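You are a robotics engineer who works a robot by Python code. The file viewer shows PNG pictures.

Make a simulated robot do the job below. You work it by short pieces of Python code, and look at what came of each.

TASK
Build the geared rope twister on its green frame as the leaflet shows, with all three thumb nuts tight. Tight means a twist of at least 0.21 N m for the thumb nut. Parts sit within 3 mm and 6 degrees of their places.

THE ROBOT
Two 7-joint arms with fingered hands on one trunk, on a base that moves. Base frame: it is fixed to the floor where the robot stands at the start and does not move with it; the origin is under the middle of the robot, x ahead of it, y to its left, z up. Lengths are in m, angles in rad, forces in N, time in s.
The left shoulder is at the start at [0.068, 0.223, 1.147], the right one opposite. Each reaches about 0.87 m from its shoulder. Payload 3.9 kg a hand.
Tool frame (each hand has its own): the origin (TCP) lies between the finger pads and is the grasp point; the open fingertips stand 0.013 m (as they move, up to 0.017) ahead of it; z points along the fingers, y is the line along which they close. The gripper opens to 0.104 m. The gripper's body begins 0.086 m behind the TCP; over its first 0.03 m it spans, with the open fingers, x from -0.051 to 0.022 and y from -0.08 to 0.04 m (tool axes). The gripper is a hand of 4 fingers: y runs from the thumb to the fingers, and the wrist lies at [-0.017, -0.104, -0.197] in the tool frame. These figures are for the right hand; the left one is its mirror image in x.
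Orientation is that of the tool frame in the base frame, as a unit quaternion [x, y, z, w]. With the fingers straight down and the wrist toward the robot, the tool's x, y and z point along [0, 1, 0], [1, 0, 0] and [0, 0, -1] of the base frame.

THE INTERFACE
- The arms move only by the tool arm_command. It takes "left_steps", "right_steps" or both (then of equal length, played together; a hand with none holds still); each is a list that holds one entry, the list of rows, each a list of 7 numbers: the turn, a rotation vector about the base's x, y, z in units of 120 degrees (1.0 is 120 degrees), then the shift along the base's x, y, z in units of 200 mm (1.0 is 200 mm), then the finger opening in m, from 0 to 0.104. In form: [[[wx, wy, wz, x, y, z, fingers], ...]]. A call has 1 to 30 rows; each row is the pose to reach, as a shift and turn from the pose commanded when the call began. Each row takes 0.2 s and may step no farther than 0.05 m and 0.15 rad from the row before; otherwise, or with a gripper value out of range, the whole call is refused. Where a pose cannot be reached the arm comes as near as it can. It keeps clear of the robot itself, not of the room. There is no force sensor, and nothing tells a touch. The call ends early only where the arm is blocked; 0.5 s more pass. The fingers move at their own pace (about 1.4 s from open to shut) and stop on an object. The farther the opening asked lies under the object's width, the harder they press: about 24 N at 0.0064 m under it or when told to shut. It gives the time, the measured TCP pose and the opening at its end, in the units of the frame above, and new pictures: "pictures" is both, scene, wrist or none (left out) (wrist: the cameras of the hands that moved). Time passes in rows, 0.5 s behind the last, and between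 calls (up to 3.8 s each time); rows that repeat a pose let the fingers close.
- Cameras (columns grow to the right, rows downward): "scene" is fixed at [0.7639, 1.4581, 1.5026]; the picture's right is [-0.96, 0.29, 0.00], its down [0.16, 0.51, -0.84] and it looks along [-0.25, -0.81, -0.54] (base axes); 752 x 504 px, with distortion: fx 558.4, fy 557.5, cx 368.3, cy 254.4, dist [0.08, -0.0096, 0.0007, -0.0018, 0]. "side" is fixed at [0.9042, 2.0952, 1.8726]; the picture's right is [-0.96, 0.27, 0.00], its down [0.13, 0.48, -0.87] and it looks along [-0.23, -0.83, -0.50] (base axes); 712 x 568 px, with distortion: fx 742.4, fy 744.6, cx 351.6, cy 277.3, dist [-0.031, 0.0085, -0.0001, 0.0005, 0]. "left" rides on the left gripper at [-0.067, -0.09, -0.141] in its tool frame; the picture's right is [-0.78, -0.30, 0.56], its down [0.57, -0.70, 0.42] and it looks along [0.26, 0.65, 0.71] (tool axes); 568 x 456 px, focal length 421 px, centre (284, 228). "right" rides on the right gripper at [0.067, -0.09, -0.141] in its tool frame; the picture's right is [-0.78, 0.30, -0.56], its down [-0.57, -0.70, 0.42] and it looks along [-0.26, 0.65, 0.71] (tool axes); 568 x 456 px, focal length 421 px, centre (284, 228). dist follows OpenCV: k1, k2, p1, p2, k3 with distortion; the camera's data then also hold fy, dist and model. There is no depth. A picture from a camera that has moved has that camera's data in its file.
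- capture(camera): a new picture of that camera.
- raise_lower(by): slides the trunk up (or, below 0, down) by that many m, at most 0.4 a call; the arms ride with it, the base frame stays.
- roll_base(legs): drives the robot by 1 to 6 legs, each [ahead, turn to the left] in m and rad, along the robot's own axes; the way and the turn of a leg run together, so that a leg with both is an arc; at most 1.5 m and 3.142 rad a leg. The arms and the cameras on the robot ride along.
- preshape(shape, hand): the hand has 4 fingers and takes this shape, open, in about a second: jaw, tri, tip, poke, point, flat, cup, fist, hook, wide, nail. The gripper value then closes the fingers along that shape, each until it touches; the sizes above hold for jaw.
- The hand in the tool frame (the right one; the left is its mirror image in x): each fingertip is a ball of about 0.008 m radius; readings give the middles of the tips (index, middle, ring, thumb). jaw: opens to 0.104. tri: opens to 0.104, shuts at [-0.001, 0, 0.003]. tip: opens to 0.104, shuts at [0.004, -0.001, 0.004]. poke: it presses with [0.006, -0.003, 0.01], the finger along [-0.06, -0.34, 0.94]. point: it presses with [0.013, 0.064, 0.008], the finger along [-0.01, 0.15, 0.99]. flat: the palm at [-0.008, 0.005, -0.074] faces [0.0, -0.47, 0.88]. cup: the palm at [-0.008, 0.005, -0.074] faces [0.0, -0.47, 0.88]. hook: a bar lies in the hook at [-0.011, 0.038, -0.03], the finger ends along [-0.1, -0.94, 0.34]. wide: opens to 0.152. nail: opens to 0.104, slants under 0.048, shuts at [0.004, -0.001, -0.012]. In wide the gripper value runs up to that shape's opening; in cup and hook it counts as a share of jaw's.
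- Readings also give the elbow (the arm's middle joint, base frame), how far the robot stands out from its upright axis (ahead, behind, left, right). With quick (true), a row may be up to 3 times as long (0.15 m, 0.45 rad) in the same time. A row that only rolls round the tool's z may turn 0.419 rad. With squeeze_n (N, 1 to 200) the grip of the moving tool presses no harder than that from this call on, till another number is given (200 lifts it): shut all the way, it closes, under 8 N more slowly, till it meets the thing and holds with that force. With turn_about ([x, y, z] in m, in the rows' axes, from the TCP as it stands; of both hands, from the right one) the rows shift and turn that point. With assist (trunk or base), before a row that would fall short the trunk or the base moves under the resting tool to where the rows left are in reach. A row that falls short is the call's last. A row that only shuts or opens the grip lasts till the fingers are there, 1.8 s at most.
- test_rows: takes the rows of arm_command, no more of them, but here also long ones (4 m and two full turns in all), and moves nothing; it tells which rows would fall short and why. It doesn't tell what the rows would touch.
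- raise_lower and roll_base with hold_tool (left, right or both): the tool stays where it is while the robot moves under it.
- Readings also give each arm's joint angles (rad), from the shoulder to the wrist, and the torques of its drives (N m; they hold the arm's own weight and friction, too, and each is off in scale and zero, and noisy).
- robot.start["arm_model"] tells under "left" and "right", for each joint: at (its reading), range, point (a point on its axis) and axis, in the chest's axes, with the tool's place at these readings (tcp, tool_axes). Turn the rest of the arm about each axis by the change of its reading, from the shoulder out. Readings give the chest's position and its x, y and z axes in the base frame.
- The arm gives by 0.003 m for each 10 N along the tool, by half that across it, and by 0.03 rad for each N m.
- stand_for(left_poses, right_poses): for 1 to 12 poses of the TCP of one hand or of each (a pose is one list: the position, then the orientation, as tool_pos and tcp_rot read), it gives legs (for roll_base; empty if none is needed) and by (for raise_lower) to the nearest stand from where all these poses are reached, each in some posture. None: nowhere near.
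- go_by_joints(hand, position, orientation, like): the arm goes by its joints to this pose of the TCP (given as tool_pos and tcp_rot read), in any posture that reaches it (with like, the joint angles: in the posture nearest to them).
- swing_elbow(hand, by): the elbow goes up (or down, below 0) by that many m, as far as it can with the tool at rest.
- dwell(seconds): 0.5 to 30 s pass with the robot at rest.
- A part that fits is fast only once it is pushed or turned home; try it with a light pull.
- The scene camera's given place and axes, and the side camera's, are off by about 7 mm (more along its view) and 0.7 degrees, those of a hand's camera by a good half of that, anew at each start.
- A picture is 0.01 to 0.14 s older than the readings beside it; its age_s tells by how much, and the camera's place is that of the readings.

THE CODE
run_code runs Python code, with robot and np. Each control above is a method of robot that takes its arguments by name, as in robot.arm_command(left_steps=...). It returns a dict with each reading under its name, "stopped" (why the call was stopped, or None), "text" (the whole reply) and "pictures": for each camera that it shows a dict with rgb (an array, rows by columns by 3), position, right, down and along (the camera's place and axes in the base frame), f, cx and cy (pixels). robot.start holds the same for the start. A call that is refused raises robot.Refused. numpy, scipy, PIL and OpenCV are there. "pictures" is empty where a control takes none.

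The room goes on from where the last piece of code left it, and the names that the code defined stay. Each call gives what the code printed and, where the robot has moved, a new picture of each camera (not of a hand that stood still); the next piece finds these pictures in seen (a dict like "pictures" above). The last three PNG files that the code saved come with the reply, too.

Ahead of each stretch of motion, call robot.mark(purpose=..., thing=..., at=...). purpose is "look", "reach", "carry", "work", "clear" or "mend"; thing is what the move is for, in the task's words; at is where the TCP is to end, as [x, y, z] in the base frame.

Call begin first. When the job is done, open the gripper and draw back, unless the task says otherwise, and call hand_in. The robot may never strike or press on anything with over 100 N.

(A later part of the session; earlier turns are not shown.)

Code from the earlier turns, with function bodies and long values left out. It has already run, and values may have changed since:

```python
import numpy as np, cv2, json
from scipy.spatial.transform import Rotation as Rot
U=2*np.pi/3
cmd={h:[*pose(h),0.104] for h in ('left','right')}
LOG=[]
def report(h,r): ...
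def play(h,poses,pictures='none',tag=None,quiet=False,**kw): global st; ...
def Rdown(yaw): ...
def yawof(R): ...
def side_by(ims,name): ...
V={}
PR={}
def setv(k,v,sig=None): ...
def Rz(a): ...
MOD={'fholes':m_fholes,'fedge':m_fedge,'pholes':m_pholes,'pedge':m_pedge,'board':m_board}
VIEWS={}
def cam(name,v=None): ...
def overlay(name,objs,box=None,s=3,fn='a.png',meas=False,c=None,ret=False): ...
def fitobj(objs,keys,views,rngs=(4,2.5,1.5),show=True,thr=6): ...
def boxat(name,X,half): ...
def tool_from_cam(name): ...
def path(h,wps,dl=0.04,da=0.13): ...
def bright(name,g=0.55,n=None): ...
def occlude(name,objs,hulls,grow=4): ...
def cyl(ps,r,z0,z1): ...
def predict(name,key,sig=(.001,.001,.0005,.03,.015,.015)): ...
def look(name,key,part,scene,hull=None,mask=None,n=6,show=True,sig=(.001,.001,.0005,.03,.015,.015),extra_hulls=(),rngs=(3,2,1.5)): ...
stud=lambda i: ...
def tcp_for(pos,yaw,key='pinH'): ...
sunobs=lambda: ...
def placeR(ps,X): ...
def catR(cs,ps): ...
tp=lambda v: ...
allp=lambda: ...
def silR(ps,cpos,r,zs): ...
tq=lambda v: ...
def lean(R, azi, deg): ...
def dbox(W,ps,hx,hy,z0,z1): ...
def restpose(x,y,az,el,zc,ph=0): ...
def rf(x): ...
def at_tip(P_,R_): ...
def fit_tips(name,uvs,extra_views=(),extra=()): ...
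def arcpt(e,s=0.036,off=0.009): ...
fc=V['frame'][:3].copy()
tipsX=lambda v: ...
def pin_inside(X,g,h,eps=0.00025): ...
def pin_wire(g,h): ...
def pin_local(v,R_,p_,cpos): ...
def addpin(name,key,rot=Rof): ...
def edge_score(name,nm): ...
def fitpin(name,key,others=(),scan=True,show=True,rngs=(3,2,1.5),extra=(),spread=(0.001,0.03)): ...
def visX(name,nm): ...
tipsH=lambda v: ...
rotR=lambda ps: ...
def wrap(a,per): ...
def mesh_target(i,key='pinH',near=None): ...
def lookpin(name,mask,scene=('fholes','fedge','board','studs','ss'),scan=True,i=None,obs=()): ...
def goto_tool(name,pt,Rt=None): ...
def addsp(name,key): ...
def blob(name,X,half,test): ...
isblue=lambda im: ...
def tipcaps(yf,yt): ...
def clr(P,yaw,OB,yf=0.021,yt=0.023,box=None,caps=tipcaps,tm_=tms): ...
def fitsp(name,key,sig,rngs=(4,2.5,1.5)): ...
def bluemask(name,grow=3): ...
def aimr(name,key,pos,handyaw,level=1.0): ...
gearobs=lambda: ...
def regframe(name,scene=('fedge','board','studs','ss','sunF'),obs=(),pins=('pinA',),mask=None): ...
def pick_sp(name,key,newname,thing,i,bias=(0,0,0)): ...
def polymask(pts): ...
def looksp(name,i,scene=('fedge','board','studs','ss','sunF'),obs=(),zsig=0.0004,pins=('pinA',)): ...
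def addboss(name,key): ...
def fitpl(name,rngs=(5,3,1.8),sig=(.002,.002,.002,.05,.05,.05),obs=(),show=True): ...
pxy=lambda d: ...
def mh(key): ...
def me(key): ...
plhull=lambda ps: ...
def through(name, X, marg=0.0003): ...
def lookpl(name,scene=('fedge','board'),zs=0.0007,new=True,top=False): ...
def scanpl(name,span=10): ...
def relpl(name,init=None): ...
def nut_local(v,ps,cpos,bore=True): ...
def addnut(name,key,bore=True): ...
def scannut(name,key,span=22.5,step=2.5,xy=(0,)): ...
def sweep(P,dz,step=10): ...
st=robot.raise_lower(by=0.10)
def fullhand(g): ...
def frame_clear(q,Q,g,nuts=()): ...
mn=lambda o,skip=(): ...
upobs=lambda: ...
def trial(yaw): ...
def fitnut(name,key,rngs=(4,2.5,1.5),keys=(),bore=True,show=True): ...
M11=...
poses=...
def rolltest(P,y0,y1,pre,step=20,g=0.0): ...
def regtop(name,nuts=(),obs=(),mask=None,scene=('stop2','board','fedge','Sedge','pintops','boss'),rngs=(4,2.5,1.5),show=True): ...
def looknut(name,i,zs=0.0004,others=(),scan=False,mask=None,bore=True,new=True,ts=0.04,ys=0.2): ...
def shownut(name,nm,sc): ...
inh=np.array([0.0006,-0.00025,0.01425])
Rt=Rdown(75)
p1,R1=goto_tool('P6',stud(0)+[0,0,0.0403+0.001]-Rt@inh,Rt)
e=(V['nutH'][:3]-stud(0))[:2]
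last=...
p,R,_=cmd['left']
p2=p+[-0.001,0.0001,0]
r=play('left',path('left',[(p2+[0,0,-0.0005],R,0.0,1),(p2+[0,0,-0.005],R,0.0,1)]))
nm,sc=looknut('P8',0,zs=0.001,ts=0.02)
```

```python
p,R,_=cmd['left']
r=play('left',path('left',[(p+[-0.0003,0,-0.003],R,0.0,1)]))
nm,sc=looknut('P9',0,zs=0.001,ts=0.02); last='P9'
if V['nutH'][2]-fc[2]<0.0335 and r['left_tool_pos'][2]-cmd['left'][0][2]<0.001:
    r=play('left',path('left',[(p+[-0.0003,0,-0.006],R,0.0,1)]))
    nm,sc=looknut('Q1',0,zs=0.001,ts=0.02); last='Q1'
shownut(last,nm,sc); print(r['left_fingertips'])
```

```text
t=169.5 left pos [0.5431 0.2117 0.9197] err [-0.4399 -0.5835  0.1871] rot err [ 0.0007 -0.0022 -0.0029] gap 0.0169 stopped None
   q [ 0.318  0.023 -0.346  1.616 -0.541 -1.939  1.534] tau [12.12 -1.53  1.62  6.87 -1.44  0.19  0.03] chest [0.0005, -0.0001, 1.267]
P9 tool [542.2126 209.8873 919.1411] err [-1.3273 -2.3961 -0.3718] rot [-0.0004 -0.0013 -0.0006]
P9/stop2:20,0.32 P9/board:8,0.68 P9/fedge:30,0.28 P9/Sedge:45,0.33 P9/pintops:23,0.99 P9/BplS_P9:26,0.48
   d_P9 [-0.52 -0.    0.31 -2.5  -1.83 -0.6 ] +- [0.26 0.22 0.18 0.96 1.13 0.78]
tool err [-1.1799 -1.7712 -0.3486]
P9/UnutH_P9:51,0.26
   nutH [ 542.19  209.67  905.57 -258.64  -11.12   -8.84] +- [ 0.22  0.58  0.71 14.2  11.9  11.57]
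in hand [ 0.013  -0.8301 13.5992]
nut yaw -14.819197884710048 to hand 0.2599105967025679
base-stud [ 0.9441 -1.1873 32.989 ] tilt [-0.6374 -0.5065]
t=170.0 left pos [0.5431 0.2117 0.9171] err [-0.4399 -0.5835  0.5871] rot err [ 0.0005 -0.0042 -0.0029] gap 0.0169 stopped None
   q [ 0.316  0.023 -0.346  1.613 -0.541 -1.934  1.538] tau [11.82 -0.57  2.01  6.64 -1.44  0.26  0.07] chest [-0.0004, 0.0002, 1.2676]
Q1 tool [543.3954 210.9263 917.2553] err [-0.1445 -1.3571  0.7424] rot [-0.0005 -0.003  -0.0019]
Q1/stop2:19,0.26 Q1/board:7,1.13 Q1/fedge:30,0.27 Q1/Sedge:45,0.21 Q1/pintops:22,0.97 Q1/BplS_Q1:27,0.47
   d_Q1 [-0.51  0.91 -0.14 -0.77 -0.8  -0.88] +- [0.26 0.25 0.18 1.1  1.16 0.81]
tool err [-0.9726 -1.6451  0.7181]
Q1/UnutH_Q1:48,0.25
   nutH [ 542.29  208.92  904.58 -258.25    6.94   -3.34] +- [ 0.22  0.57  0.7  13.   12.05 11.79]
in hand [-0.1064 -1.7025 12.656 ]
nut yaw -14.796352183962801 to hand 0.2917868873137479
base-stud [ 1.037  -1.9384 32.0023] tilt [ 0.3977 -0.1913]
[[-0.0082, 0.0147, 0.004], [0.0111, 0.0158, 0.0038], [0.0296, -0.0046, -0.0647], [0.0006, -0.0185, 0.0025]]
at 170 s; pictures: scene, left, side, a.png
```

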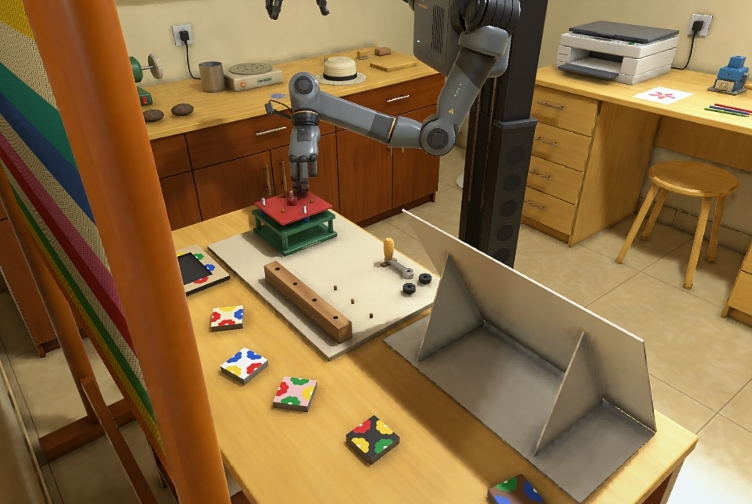

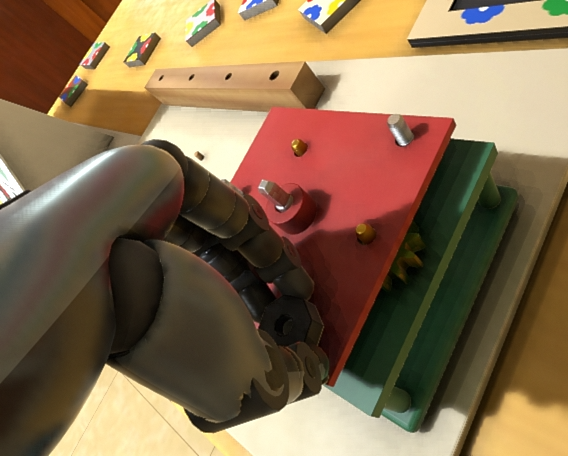

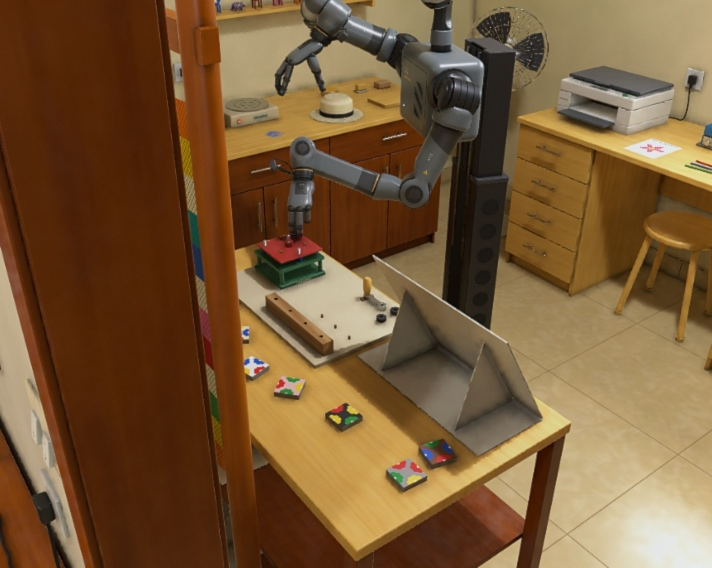

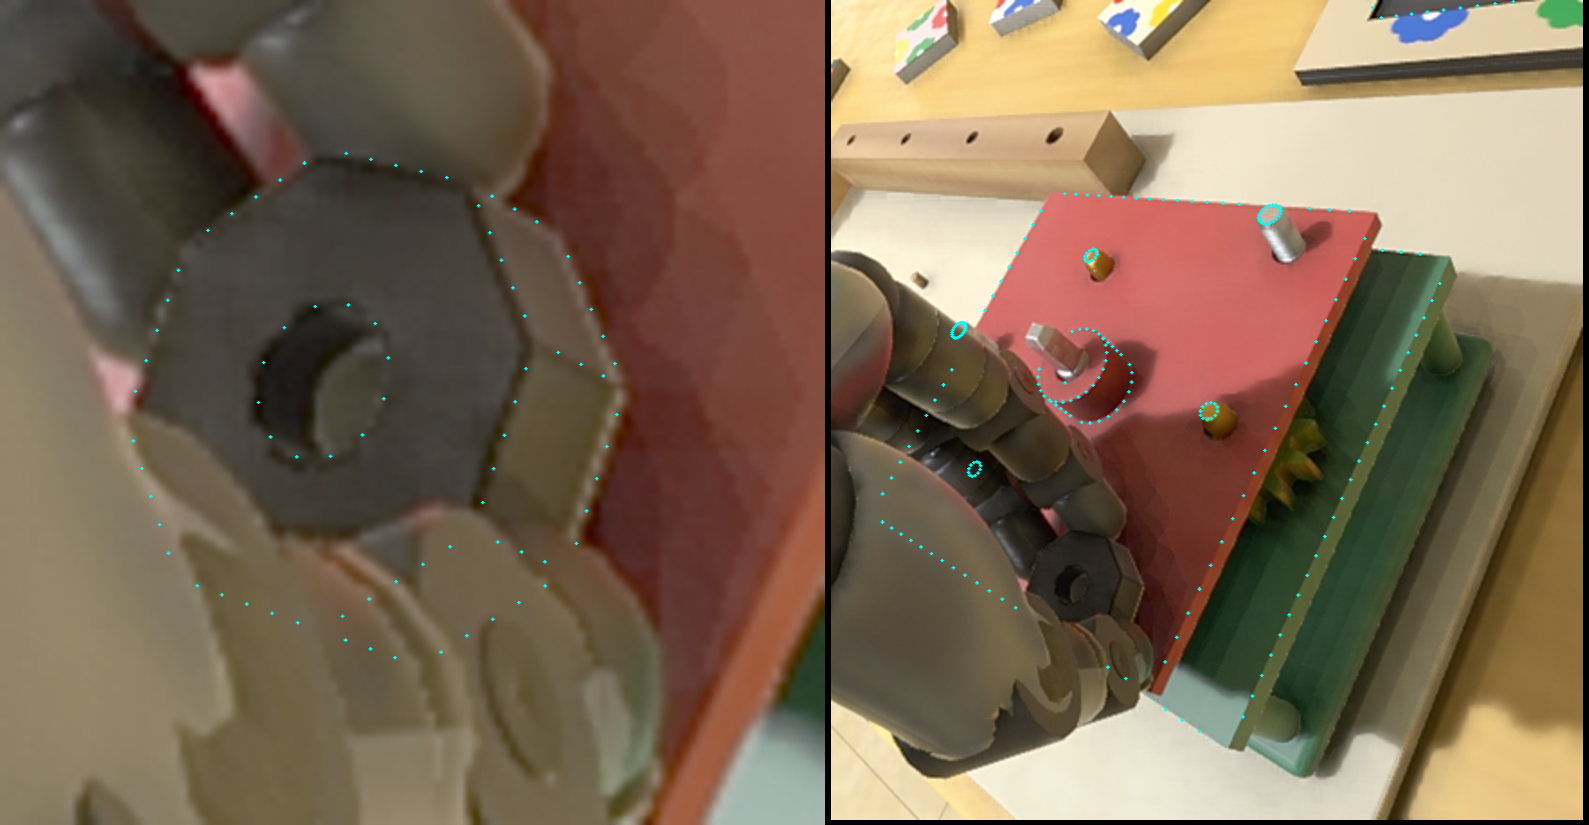

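```python
def onstud(name,i,key='nutH',scan=False,bore=True,show=True):
    v=V[key].copy(); setv(key,np.r_[stud(i)[:2],v[2],v[3],0,0],[.00025,.00025,.004,.3,.01,.01])
    if scan:
        best=[]
        for dz in np.arange(-0.004,0.0041,0.001):
            V[key]=PR[key][0]+[0,0,dz,0,0,0]; s_=scannut(name,key,step=3); best.append((s_[0],V[key].copy()))
        V[key]=max(best,key=lambda b:b[0])[1]
    nm=fitnut(name,key,(3,2,1.5),bore=bore,show=show); print(name,'base',((V[key][:3]-stud(i))*1000).round(2),'tilt',np.degrees(V[key][4:]).round(1)); return nm
for n in ('P8','P9','Q1'):
    V['nutH'][2]=tool_from_cam(n)[0][2]-0.01425; onstud(n,0,show=False)
p,R,_=cmd['left']
r=play('left',path('left',[(p+[-0.0003,-0.0004,-0.002],R,0.0,1)]))
look('Q2','nutH',None,[],lambda ps:cyl(ps,0.014,0,0.015),M11); sc=regtop('Q2',['nutH']); predict('Q2','nutH'); nm=onstud('Q2',0); shownut('Q2',nm,sc); print(r['left_fingertips'])
```

```text
in hand [ 0.6416 -0.1426 14.4221]
nut yaw -14.583662730498213 to hand 0.5189905157848784
P8 base [ 0.37  0.1  35.23] tilt [-0.2  0.2]
in hand [ 0.8625  0.2056 15.0729]
nut yaw -14.562271001829355 to hand 0.5168374795832591
P9 base [ 0.4   0.03 31.51] tilt [-0.1  0.2]
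in hand [ 1.0545 -0.053  15.1013]
nut yaw -15.11515279683876 to hand -0.027013725562213153
Q1 base [ 0.36 -0.05 29.55] tilt [0.6 0.4]
t=170.3 left pos [0.5429 0.2117 0.9169] err [-0.3399 -0.1835  2.3871] rot err [ 0.0002 -0.0062 -0.0029] gap 0.0169 stopped None
   q [ 0.312  0.023 -0.347  1.614 -0.543 -1.932  1.539] tau [10.56 -1.54  1.7   6.22 -1.04 -0.34 -0.09] chest [-0.0001, 0.0004, 1.2676]
Q2 tool [543.1751 210.8725 916.9811] err [-0.0648 -1.011   2.4683] rot [ 0.0005 -0.0051 -0.0018]
Q2/stop2:20,0.35 Q2/board:7,1.13 Q2/fedge:30,0.23 Q2/Sedge:45,0.23 Q2/pintops:24,0.87 Q2/BplS_Q2:27,0.48
   d_Q2 [-0.5   0.96 -0.26 -0.84 -0.13 -0.77] +- [0.26 0.25 0.18 1.07 1.17 0.81]
tool err [-0.9827 -1.3501  2.5616]
Q2/UnutH_Q2:50,0.48
   nutH [ 541.59  210.79  902.03 -263.79    9.6     5.69] +- [ 0.13  0.23  0.34 13.49  7.97  7.62]
in hand [ 0.8179  0.086  15.0359]
nut yaw -15.114220544079801 to hand -0.050455624285589806
Q2 base [ 0.34 -0.06 29.46] tilt [0.6 0.3]
[[-0.0082, 0.0147, 0.004], [0.0111, 0.0158, 0.0038], [0.0296, -0.0046, -0.0647], [0.0006, -0.0185, 0.0025]]
at 170 s; pictures: scene, side, a.png
```

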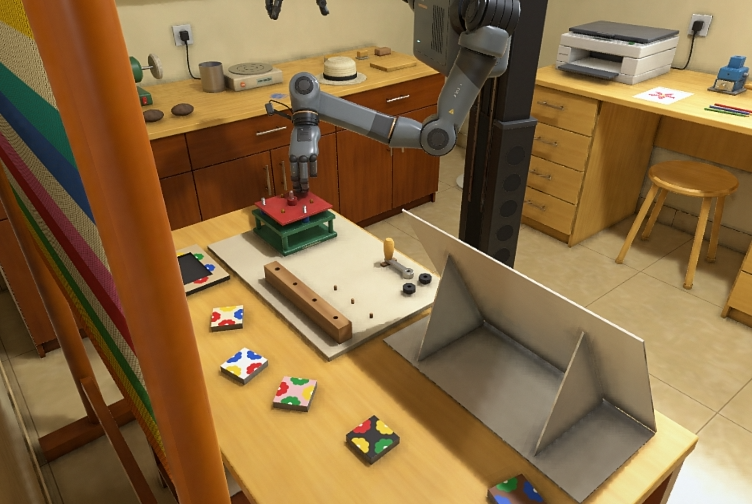

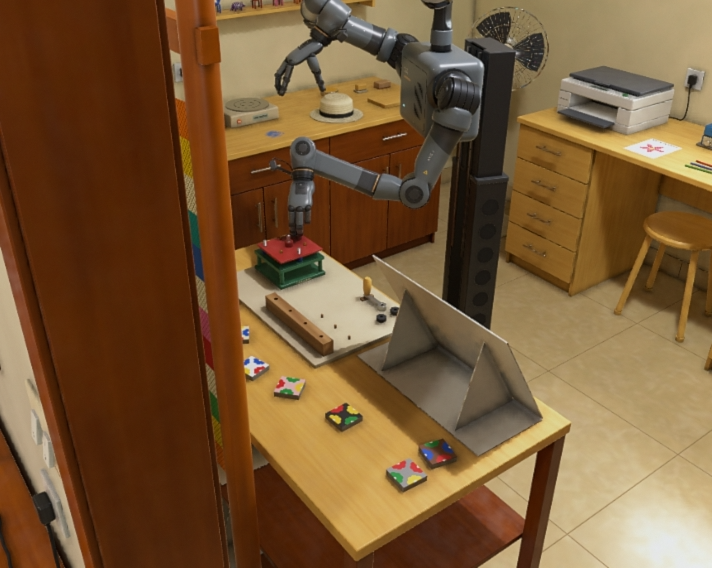

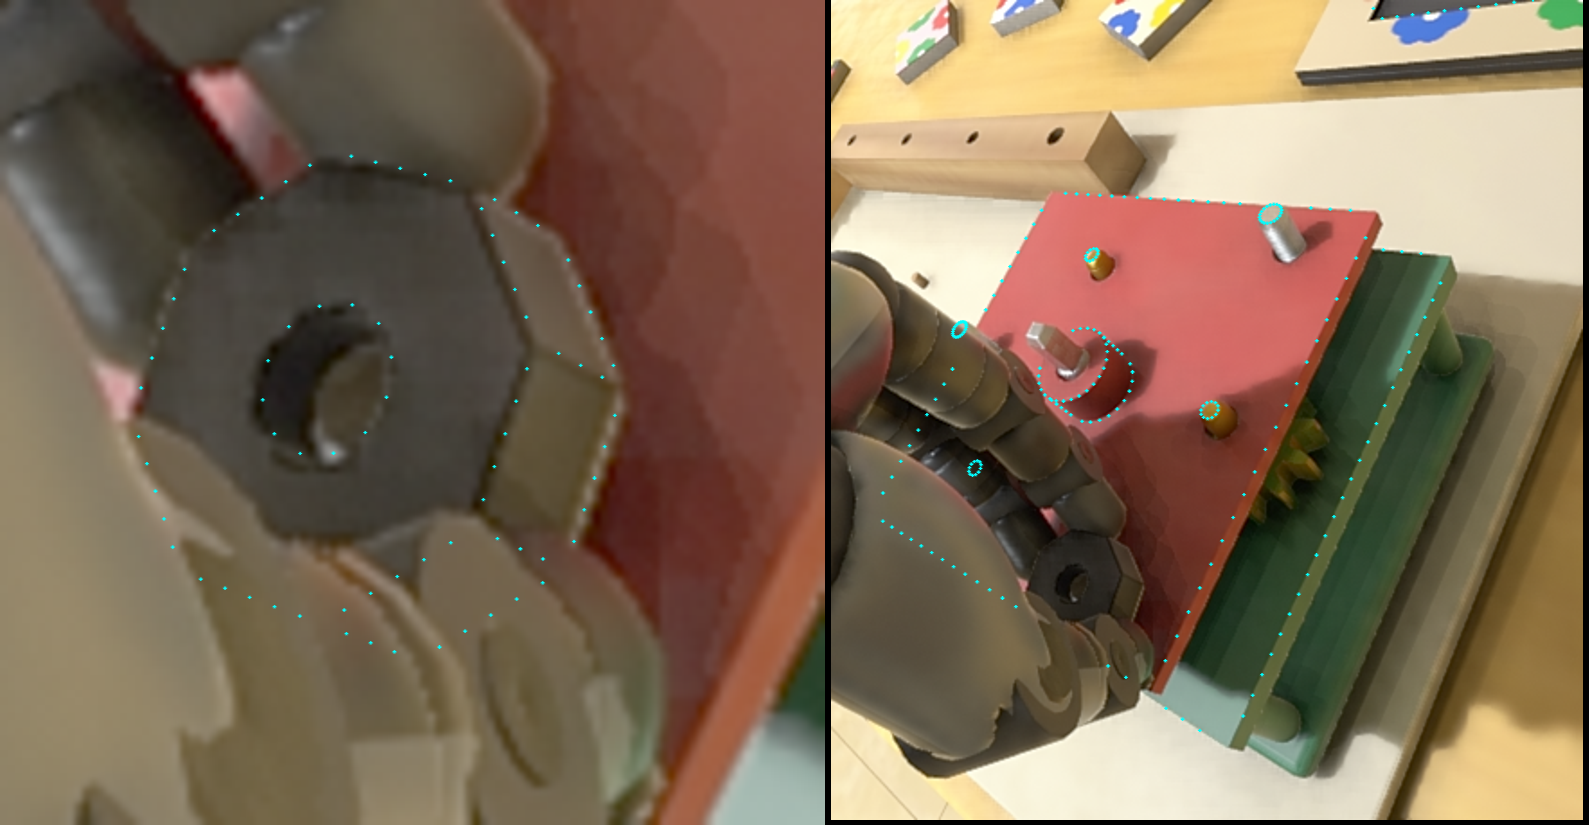

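```python
def rollrows(seq):
    # seq: (position, yaw in degrees (unwrapped), opening); the hand stays upright
    p0=cmd['left'][0]; return [[[0.0,0.0,float(np.radians(y-YAW)/U),*[float(x) for x in (np.array(p)-p0)/0.2],float(g)] for p,y,g in seq]]
def roll(seq,quiet=False,**kw):
    global st,YAW
    r=robot.arm_command(left_steps=rollrows(seq),pictures='none',**kw); p,y,g=seq[-1]
    cmd['left']=[np.array(p,float),Rz(np.radians(y-YAW))@cmd['left'][1],g]; YAW=y; st=r; LOG.append(('left','roll',cmd['left'],r))
    if not quiet or r['stopped']: report('left',r)
    if r['stopped']: print(r['text'])
    return r
YAW=75.0; print(yawof(cmd['left'][1]),Rot.from_matrix(cmd['left'][1]@Rdown(75).T).as_rotvec())
inh=np.array([0.0007,0.0,0.015])
ERR={0:{75:(-1.2,-1.3),0:(-0.3,-0.5)}}
def cpos(i,y,z):
    E=ERR[i]; ys=sorted(E); e=np.array([np.interp(y,ys,[E[k][j] for k in ys]) for j in (0,1)])/1000
    return np.r_[(stud(i)-Rdown(y)@inh)[:2]-e,z]
def stroke(i,y0,y1,z0,z1,g,step=22.5):
    n=int(np.ceil(abs(y1-y0)/step-1e-9)); return [(cpos(i,y0+(y1-y0)*k/n,z0+(z1-z0)*k/n),y0+(y1-y0)*k/n,g) for k in range(1,n+1)]
z=cmd['left'][0][2]
for y1 in (-150,-195): print(y1,robot.test_rows(left_steps=rollrows(stroke(0,75,y1,z,z,0.0)))['text'][:250])
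print([mn(frame_clear(stud(0)+[0,0,0.039],Rdown(y),0.034),('s0','plate')) for y in range(75,-200,-22)])
```

```text
75.10390304990858 [-0.0032 -0.0015  0.0018]
-150 every row is in reach
left fingertips at the last pose, as now bent (base frame): [[0.524, 0.211, 0.911], [0.533, 0.194, 0.911], [0.56, 0.188, 0.979], [0.557, 0.221, 0.912]]
-195 every row is in reach
left fingertips at the last pose, as now bent (base frame): [[0.529, 0.223, 0.911], [0.523, 0.205, 0.911], [0.539, 0.181, 0.979], [0.56, 0.207, 0.912]]
[(4.7, 'boss'), (5.8, 'shaft'), (4.1, 'p0'), (5.4, 'p0'), (7.0, 'p0'), (19.2, 'p0'), (26.5, 'frame'), (19.4, 'p1'), (17.1, 'boss'), (11.3, 'boss'), (14.3, 'boss'), (11.6, 'p0'), (15.5, 'p0')]
at 170 s; pictures: scene, side
```

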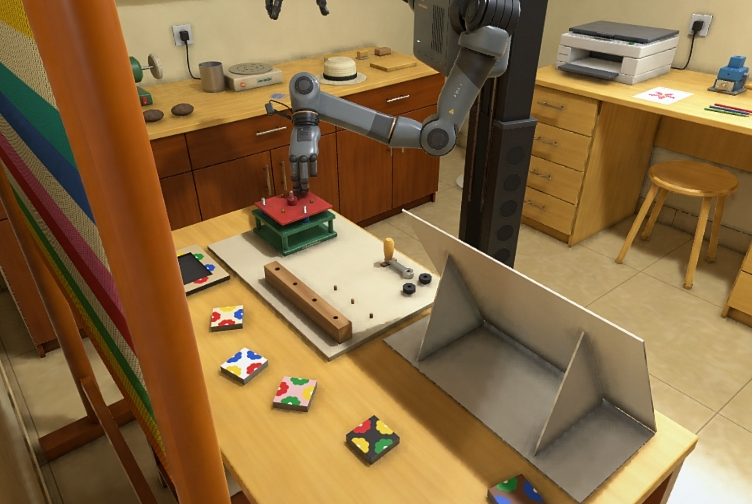

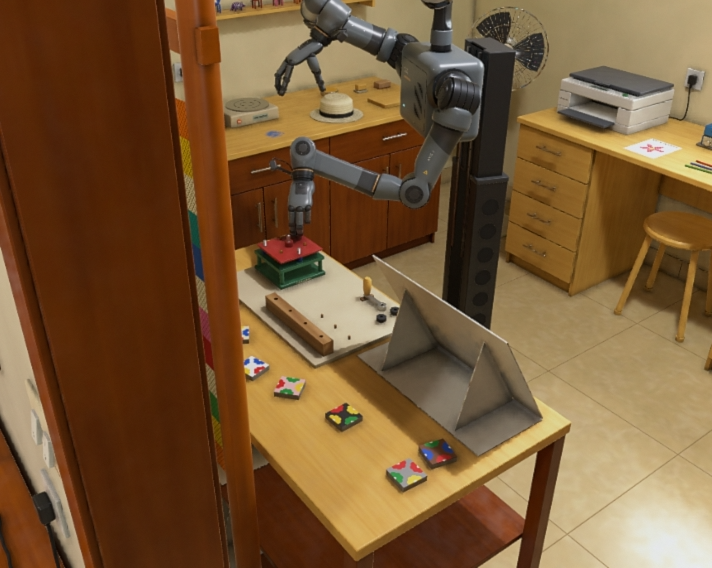

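```python
robot.mark(purpose='work',thing='thumb nut 1',at=[float(x) for x in stud(0)+[0,0,0.039]])
def shownut(name,nm,sc):
    a=overlay(name,[visX(name,nm)],boxat(name,V['nutH'][:3]+[0,0,0.005],55),6,ret=True,c=bright(name,0.5))
    b=overlay(name,[visX(name,s) for s in sc],(100,0,568,456),1.45,ret=True,c=bright(name,0.7)); side_by([a,b],'a.png')
def chk(name,i,others=(),scan=False,mask=None,held=True,bore=True):
    look(name,'nutH' if held else None,None,[],lambda ps:cyl(ps,0.014,0,0.015),M11); sc=regtop(name,['nutH']+list(others),mask=mask,rngs=(6,3,1.5))
    if held: predict(name,'nutH')
    nm=onstud(name,i,scan=scan,bore=bore); shownut(name,nm,sc); print(st['left_fingertips'])
r=roll(stroke(0,75,-45,z,z,0.0,15)); chk('Q3',0)
```

```text
t=172.3 left pos [0.5408 0.2104 0.9163] err [-0.2544 -0.4607  1.7871] rot err [-0.0025 -0.0088  0.0005] gap 0.0169 stopped None
   q [ 0.176  0.728 -0.305  1.977  0.922 -1.194 -0.234] tau [10.51  4.92  7.05  4.83 -0.6   0.41 -0.09] chest [0.0004, -0.0001, 1.2672]
Q3 tool [541.4916 210.8998 916.5774] err [0.4371 0.0391 2.0646] rot [-0.0005 -0.0083 -0.0006]
Q3/board:10,0.47 Q3/fedge:15,0.31 Q3/Sedge:18,0.45 Q3/BplS_Q3:12,0.49
   d_Q3 [ 1.59 -0.27 -0.9  -0.18  0.95 -1.22] +- [0.2  0.34 0.29 1.61 1.   1.28]
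tool err [-1.1454 -0.4582  2.0595]
Q3/UnutH_Q3:52,0.32
   nutH [  541.02   210.38   901.21 -2315.38     3.32    -6.77] +- [ 0.24  0.13  0.32 13.49  8.03  6.51]
in hand [ 0.6937  0.7427 15.3643]
nut yaw -132.66151765849426 to hand 2.300303946063252
Q3 base [-0.23 -0.48 28.64] tilt [ 0.2 -0.4]
[[-0.0078, 0.016, 0.0039], [0.0111, 0.0158, 0.0038], [0.0296, -0.0046, -0.0647], [0.0006, -0.0185, 0.0025]]
at 172 s; pictures: scene, left, side, a.png
```

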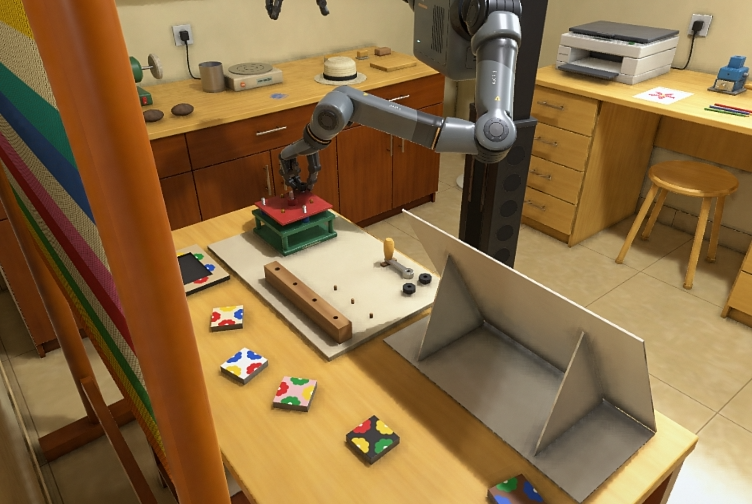

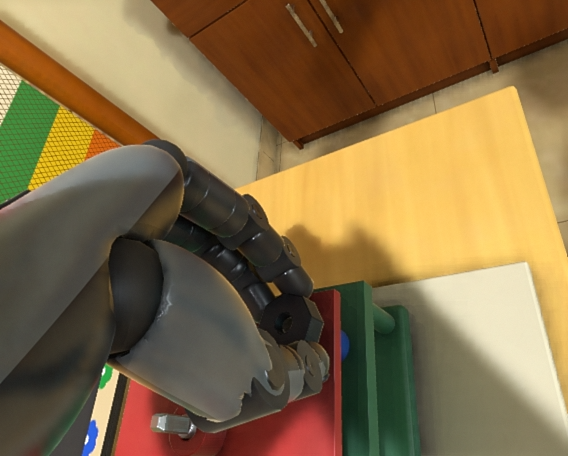

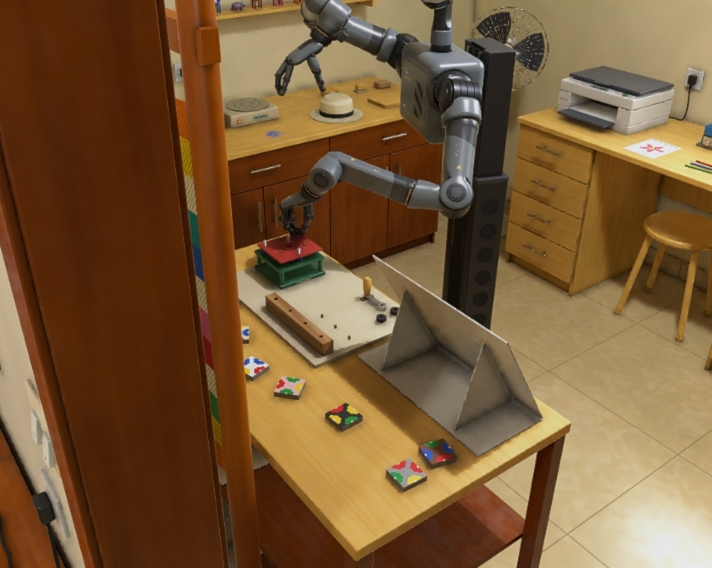

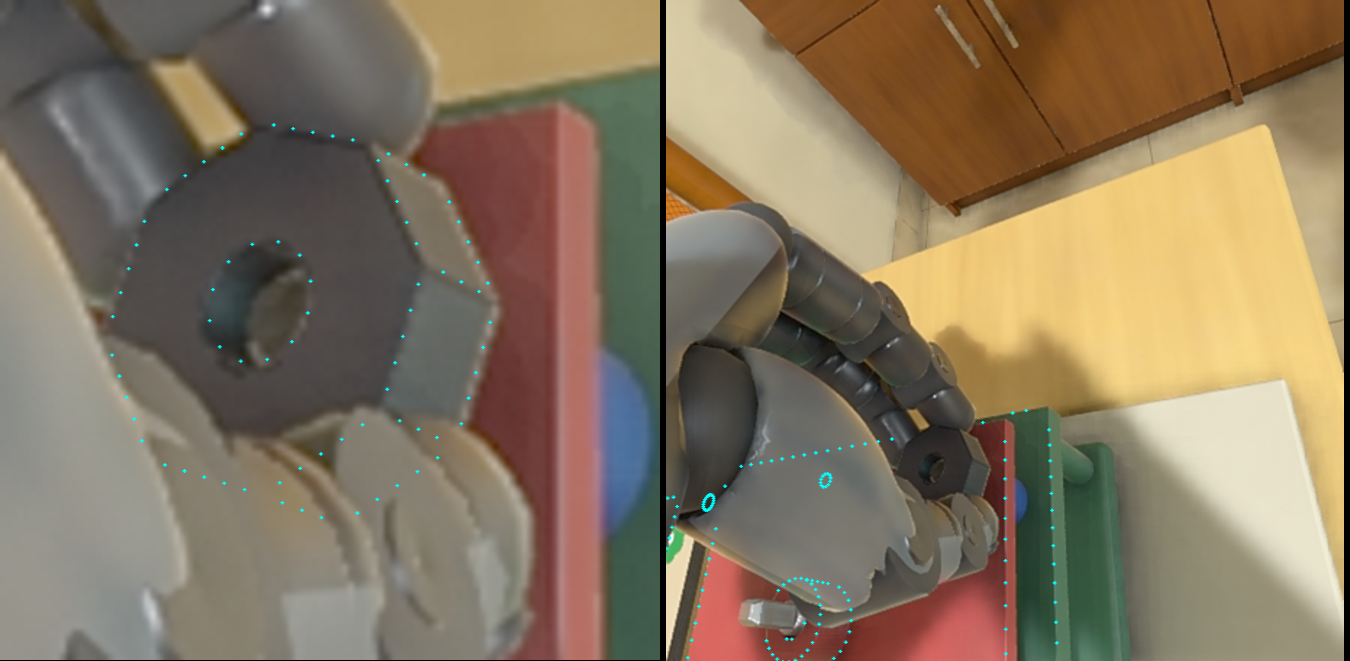

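```python
r=roll(stroke(0,-45,-195,z,z-0.0002,0.0,19)); chk('Q4',0)
```

```text
t=174.3 left pos [0.5409 0.2131 0.9146] err [-0.8306  1.0682  0.2871] rot err [0.0009 0.0001 0.0018] gap 0.0173 stopped None
   q [ 1.208  0.738 -1.354  1.288  1.775 -1.874 -2.599] tau [17.9   2.49  8.01  1.35  0.22 -0.1  -0.16] chest [0.0006, 0.0001, 1.2673]
Q4 tool [541.6721 211.5777 915.8952] err [-0.0585 -0.4541  1.5824] rot [-0.0017  0.0008  0.0025]
Q4/stop2:20,0.61 Q4/fedge:7,0.05 Q4/Sedge:30,0.41 Q4/pintops:18,0.82 Q4/BplS_Q4:32,0.37
   d_Q4 [-0.03 -0.19 -0.03 -0.34  1.04 -2.05] +- [0.25 0.24 0.13 1.21 1.35 1.21]
tool err [-0.3259 -0.4674  1.8701]
Q4/UnutH_Q4:52,0.51
   nutH [ 541.12  211.04  901.6  1373.62   -4.53   -9.74] +- [ 0.23  0.13  0.34 13.49  8.    7.57]
in hand [ 0.5544  0.1737 14.5789]
nut yaw 78.70290051005011 to hand 3.526620547082757
Q4 base [-0.13  0.19 29.03] tilt [-0.3 -0.6]
[[-0.0078, 0.016, 0.0039], [0.0111, 0.0158, 0.0038], [0.0296, -0.0046, -0.0647], [0.0006, -0.0185, 0.0025]]
at 174 s; pictures: scene, left, side, a.png
```

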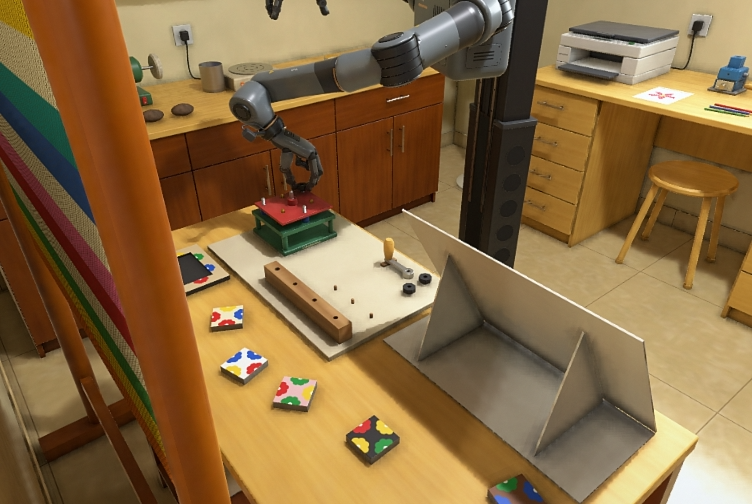

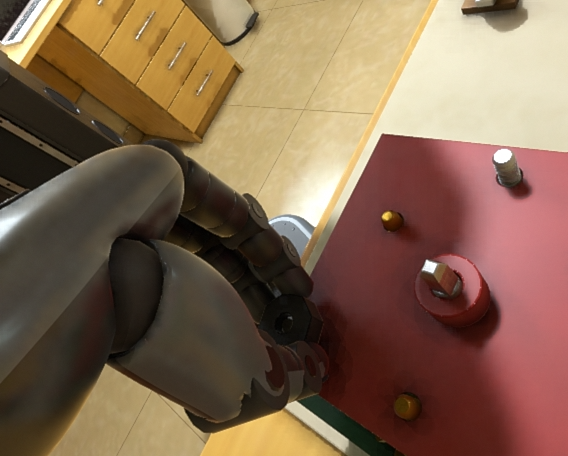

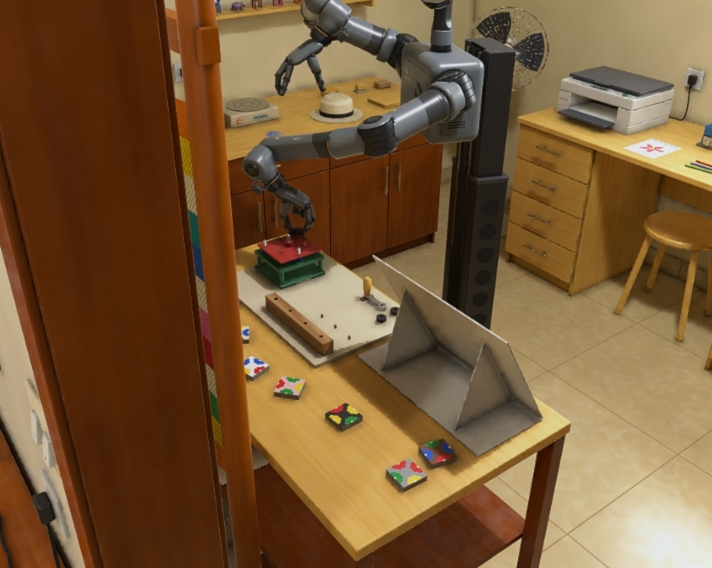

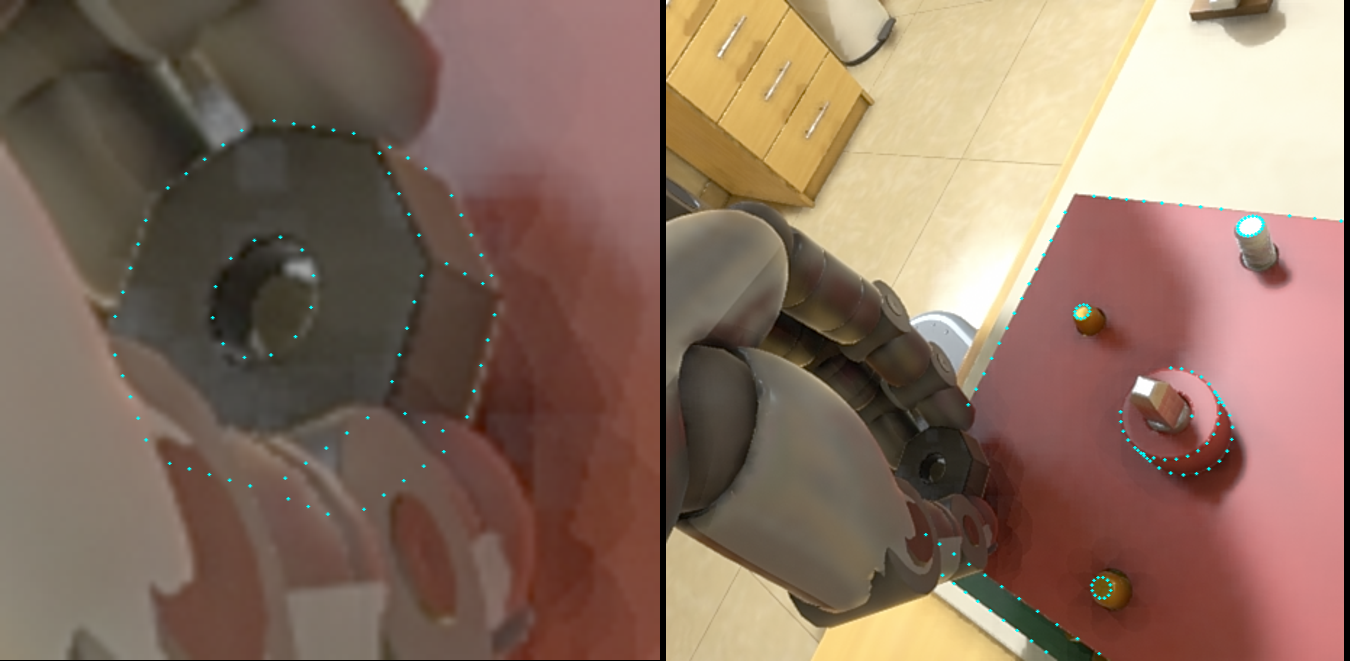

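```python
ERR[0]={75:(-1.2,-1.3),0:(-0.5,-0.5),-45:(-0.9,-0.5),-195:(-0.3,-0.5)}
def cycle(i,b0,y0,y1,gopen=0.037,step=22.5,hold=1,**kw):
    # open, swing back to y0, grip, turn to y1; b0: the nut's base over the frame
    zz=fc[2]+b0+0.0147; p=cmd['left'][0]
    seq=[(p,YAW,gopen)]+stroke(i,YAW,y0,p[2],zz,gopen)
    seq+=[(cpos(i,y0,zz),y0,0.0)]*(1+hold)+stroke(i,y0,y1,zz,zz-0.00125*(y0-y1)/360,0.0,step)
    return roll(seq,**kw)
r=cycle(0,0.0285,75,-195); chk('Q5',0,scan=True)
```

```text
t=182.7 left pos [0.5427 0.2145 0.9154] err [0.9694 2.4682 0.5596] rot err [-0.0039  0.0064  0.0018] gap 0.0177 stopped None
   q [ 1.271  0.742 -1.454  1.279  1.85  -1.827 -2.62 ] tau [18.74  2.58  8.42  1.04  0.35 -0.18 -0.1 ] chest [0.0003, 0.0005, 1.2676]
Q5 tool [540.5029 210.6121 915.5776] err [-1.2277 -1.4197  0.7372] rot [-0.0057  0.0085  0.0026]
Q5/stop2:20,0.67 Q5/fedge:7,0.10 Q5/Sedge:30,0.39 Q5/pintops:17,0.61 Q5/BplS_Q5:34,0.65
   d_Q5 [ 1.16 -0.62 -1.11 -0.76 -0.14 -0.67] +- [0.25 0.24 0.13 1.21 1.33 1.13]
tool err [-0.3222  0.0141  1.1739]
Q5/UnutH_Q5:52,0.51
   nutH [ 541.3   211.03  900.41 1481.34   -7.26    8.62] +- [ 0.23  0.13  0.33 13.46  7.55  7.69]
in hand [ 0.9196 -0.2221 15.6123]
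nut yaw 84.87473085759001 to hand 9.6797452287596
Q5 base [ 0.05  0.18 27.83] tilt [-0.4  0.5]
[[-0.0085, 0.0143, 0.0047], [0.0107, 0.017, 0.0038], [0.0301, -0.0042, -0.0631], [0.0006, -0.0185, 0.0025]]
at 183 s; pictures: scene, side, a.png
```

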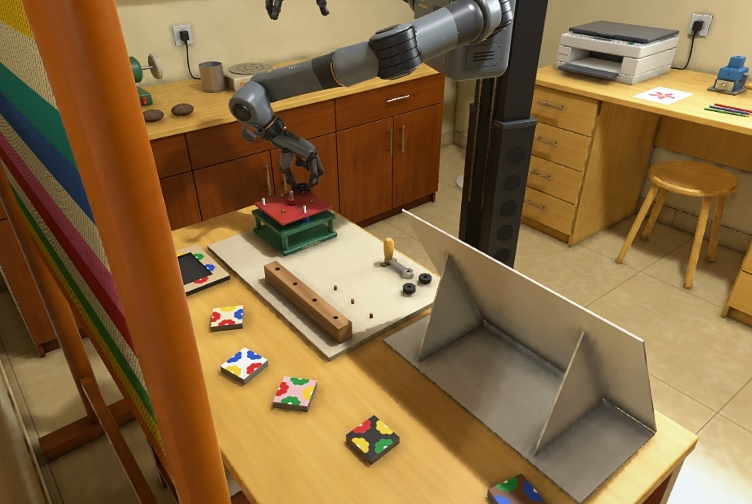

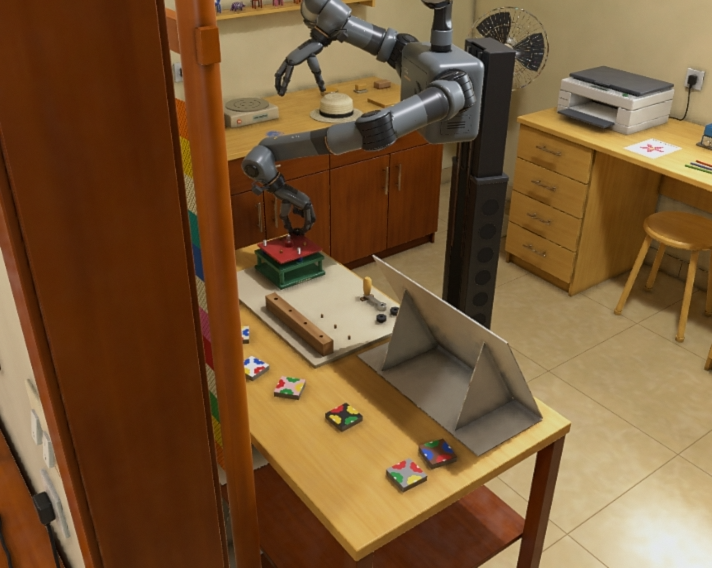

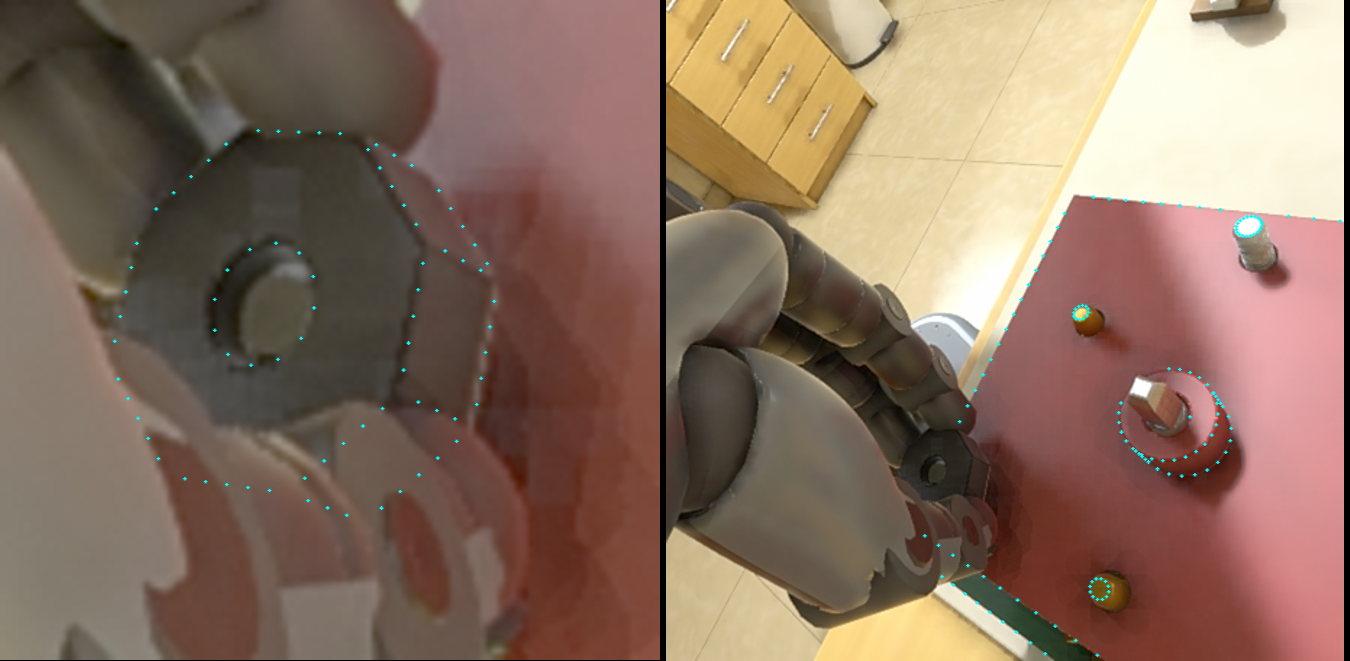

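```python
zz=fc[2]+0.0278+0.0147
t=robot.test_rows(left_steps=rollrows(stroke(0,-195,82,zz,zz,0.037)+stroke(0,82,-195,zz,zz,0.0,23.5)))['text']; print(t[:200])
def cycle(i,b0,y0,y1,gopen=0.037,step=23.5,hold=1,**kw):
    zz=fc[2]+b0+0.0147; p=cmd['left'][0]
    seq=[(p,YAW,gopen)]+stroke(i,YAW,y0,p[2],zz,gopen,23.5)
    seq+=[(cpos(i,y0,zz),y0,0.0)]*(1+hold)+stroke(i,y0,y1,zz,zz-0.00125*(y0-y1)/360,0.0,step)
    return roll(seq,**kw)
r=cycle(0,0.0276,82 if t.startswith('every') else 75,-195); chk('Q6',0,scan=True)
```

```text
every row is in reach
left fingertips at the last pose, as now bent (base frame): [[0.529, 0.223, 0.911], [0.522, 0.206, 0.911], [0.538, 0.182, 0.979], [0.56, 0.207, 0.912]]
t=191.9 left pos [0.5411 0.212  0.9145] err [-0.6306 -0.0318  0.5839] rot err [-0.012   0.0103 -0.001 ] gap 0.018 stopped None
   q [ 1.286  0.737 -1.485  1.271  1.873 -1.806 -2.632] tau [18.77  2.47  8.52  0.89  0.17  0.   -0.18] chest [-0.0001, 0.0008, 1.2691]
Q6 tool [539.8617 211.914  915.0769] err [-1.8689 -0.1178  1.1608] rot [-0.0104  0.0104 -0.0018]
Q6/stop2:20,0.67 Q6/fedge:7,0.05 Q6/Sedge:30,0.30 Q6/pintops:19,1.00 Q6/BplS_Q6:30,0.45
   d_Q6 [-0.17  0.96 -0.72  1.51  1.15 -2.21] +- [0.25 0.24 0.13 1.21 1.35 1.17]
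tool err [-0.904  -1.2662  1.4572]
Q6/UnutH_Q6:49,0.54
   nutH [ 541.26  211.03  899.76 1408.4    -7.96    6.19] +- [ 0.23  0.13  0.32 14.74  7.79  7.95]
in hand [-0.5697 -0.4103 15.603 ]
nut yaw 80.69542377429202 to hand 5.710705921013343
Q6 base [ 0.02  0.17 27.18] tilt [-0.5  0.4]
[[-0.008, 0.0158, 0.0037], [0.0112, 0.0142, 0.0034], [0.0301, -0.0044, -0.0648], [0.0006, -0.0185, 0.0025]]
at 192 s; pictures: scene, side, a.png
```

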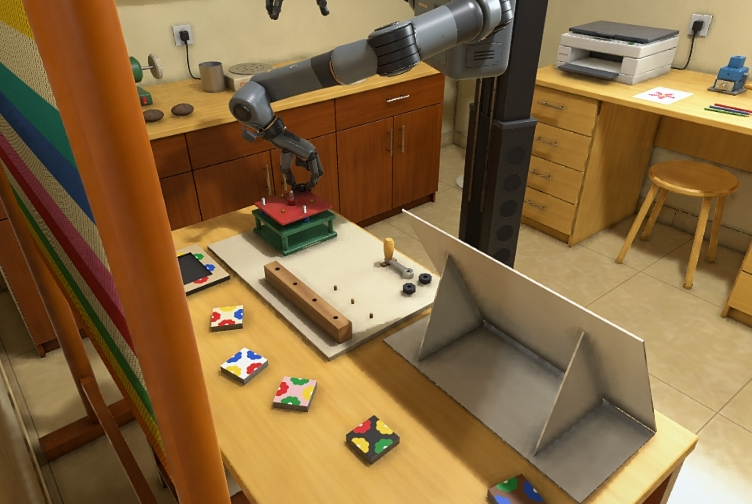

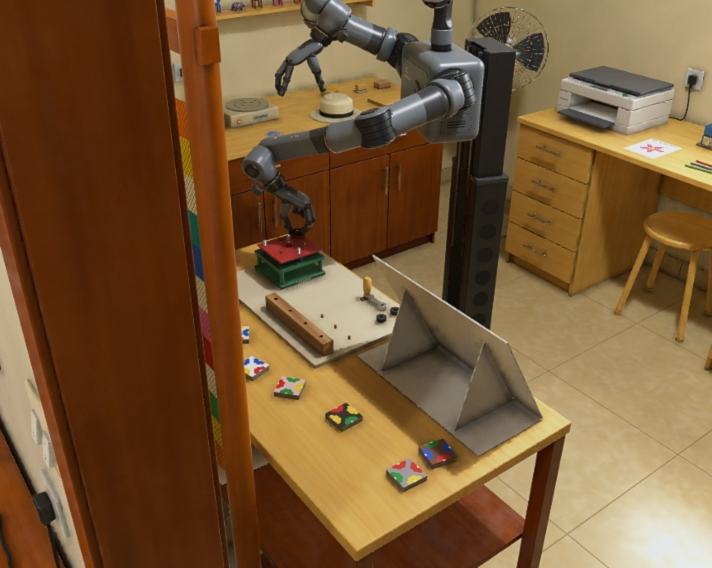

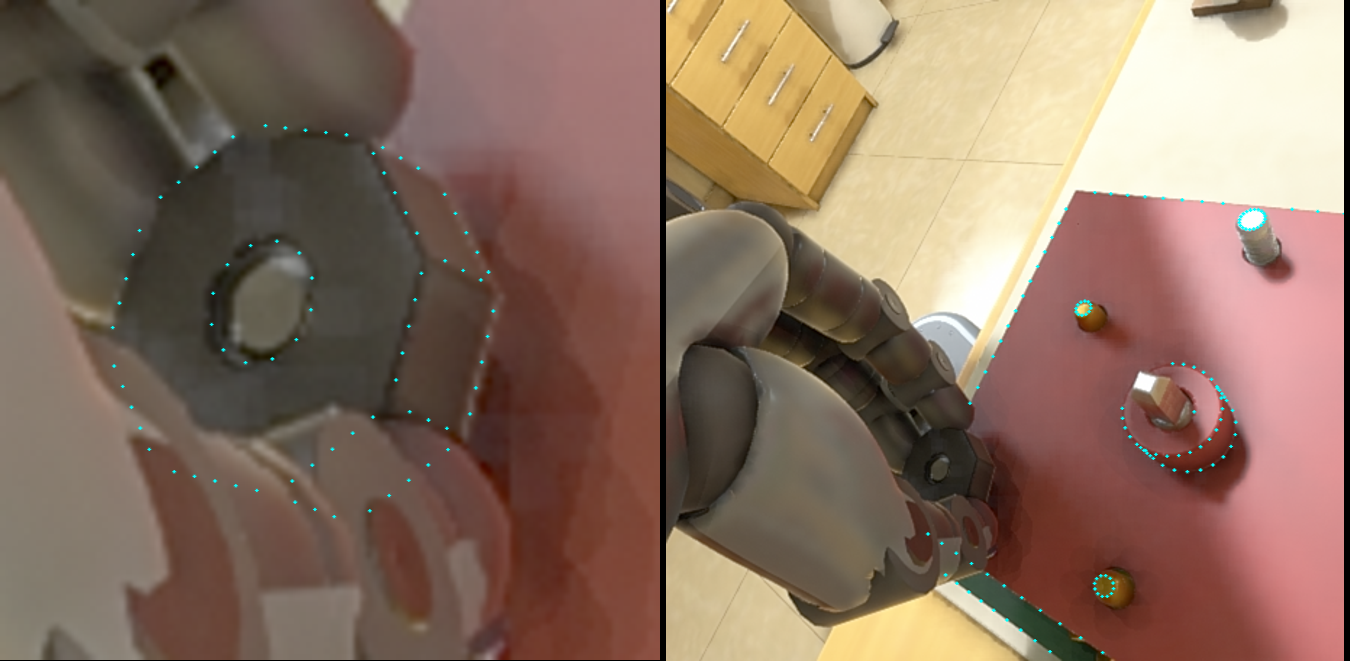

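```python
def taus(n=12):
    T=np.array([robot.capture(camera='scene').get('left_joint torques',[np.nan]*7) for i in range(n)]); return T.mean(0).round(3),T.std(0).round(3)
print(taus())
r=cycle(0,0.0268,80,-195); chk('Q7',0,scan=True); print(taus())
```

```text
(array([nan, nan, nan, nan, nan, nan, nan]), array([nan, nan, nan, nan, nan, nan, nan]))
t=201.2 left pos [0.5428 0.2123 0.9139] err [1.0694 0.2682 0.777 ] rot err [-0.0023  0.0076  0.0006] gap 0.0181 stopped None
   q [ 1.333  0.735 -1.566  1.267  1.922 -1.766 -2.642] tau [19.06  3.16  8.17  0.26  0.02 -0.34 -0.11] chest [-0.0, 0.0004, 1.2692]
Q7 tool [542.1335 209.5934 914.0459] err [ 0.403  -2.4384  0.9228] rot [-0.0025  0.0057  0.0011]
Q7/stop2:20,0.57 Q7/fedge:7,0.08 Q7/Sedge:29,0.44 Q7/pintops:18,0.91 Q7/BplS_Q7:32,0.38
   d_Q7 [ 0.89 -1.16  0.41 -2.49  0.24 -1.1 ] +- [0.25 0.24 0.13 1.24 1.36 1.26]
tool err [-0.4134 -0.765   0.7964]
Q7/UnutH_Q7:45,0.53
   nutH [ 541.16  211.16  898.58 1359.17   -4.12   -6.48] +- [ 0.23  0.14  0.32 13.78  7.67  8.32]
in hand [ 0.1125  0.0636 15.3421]
nut yaw 77.87451231804289 to hand 2.8239582837599926
Q7 base [-0.09  0.31 26.  ] tilt [-0.2 -0.4]
[[-0.008, 0.0158, 0.0037], [0.012, 0.0161, 0.004], [0.0298, -0.0034, -0.0652], [0.0006, -0.0185, 0.0025]]
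(array([nan, nan, nan, nan, nan, nan, nan]), array([nan, nan, nan, nan, nan, nan, nan]))
at 201 s; pictures: scene, side, a.png
```

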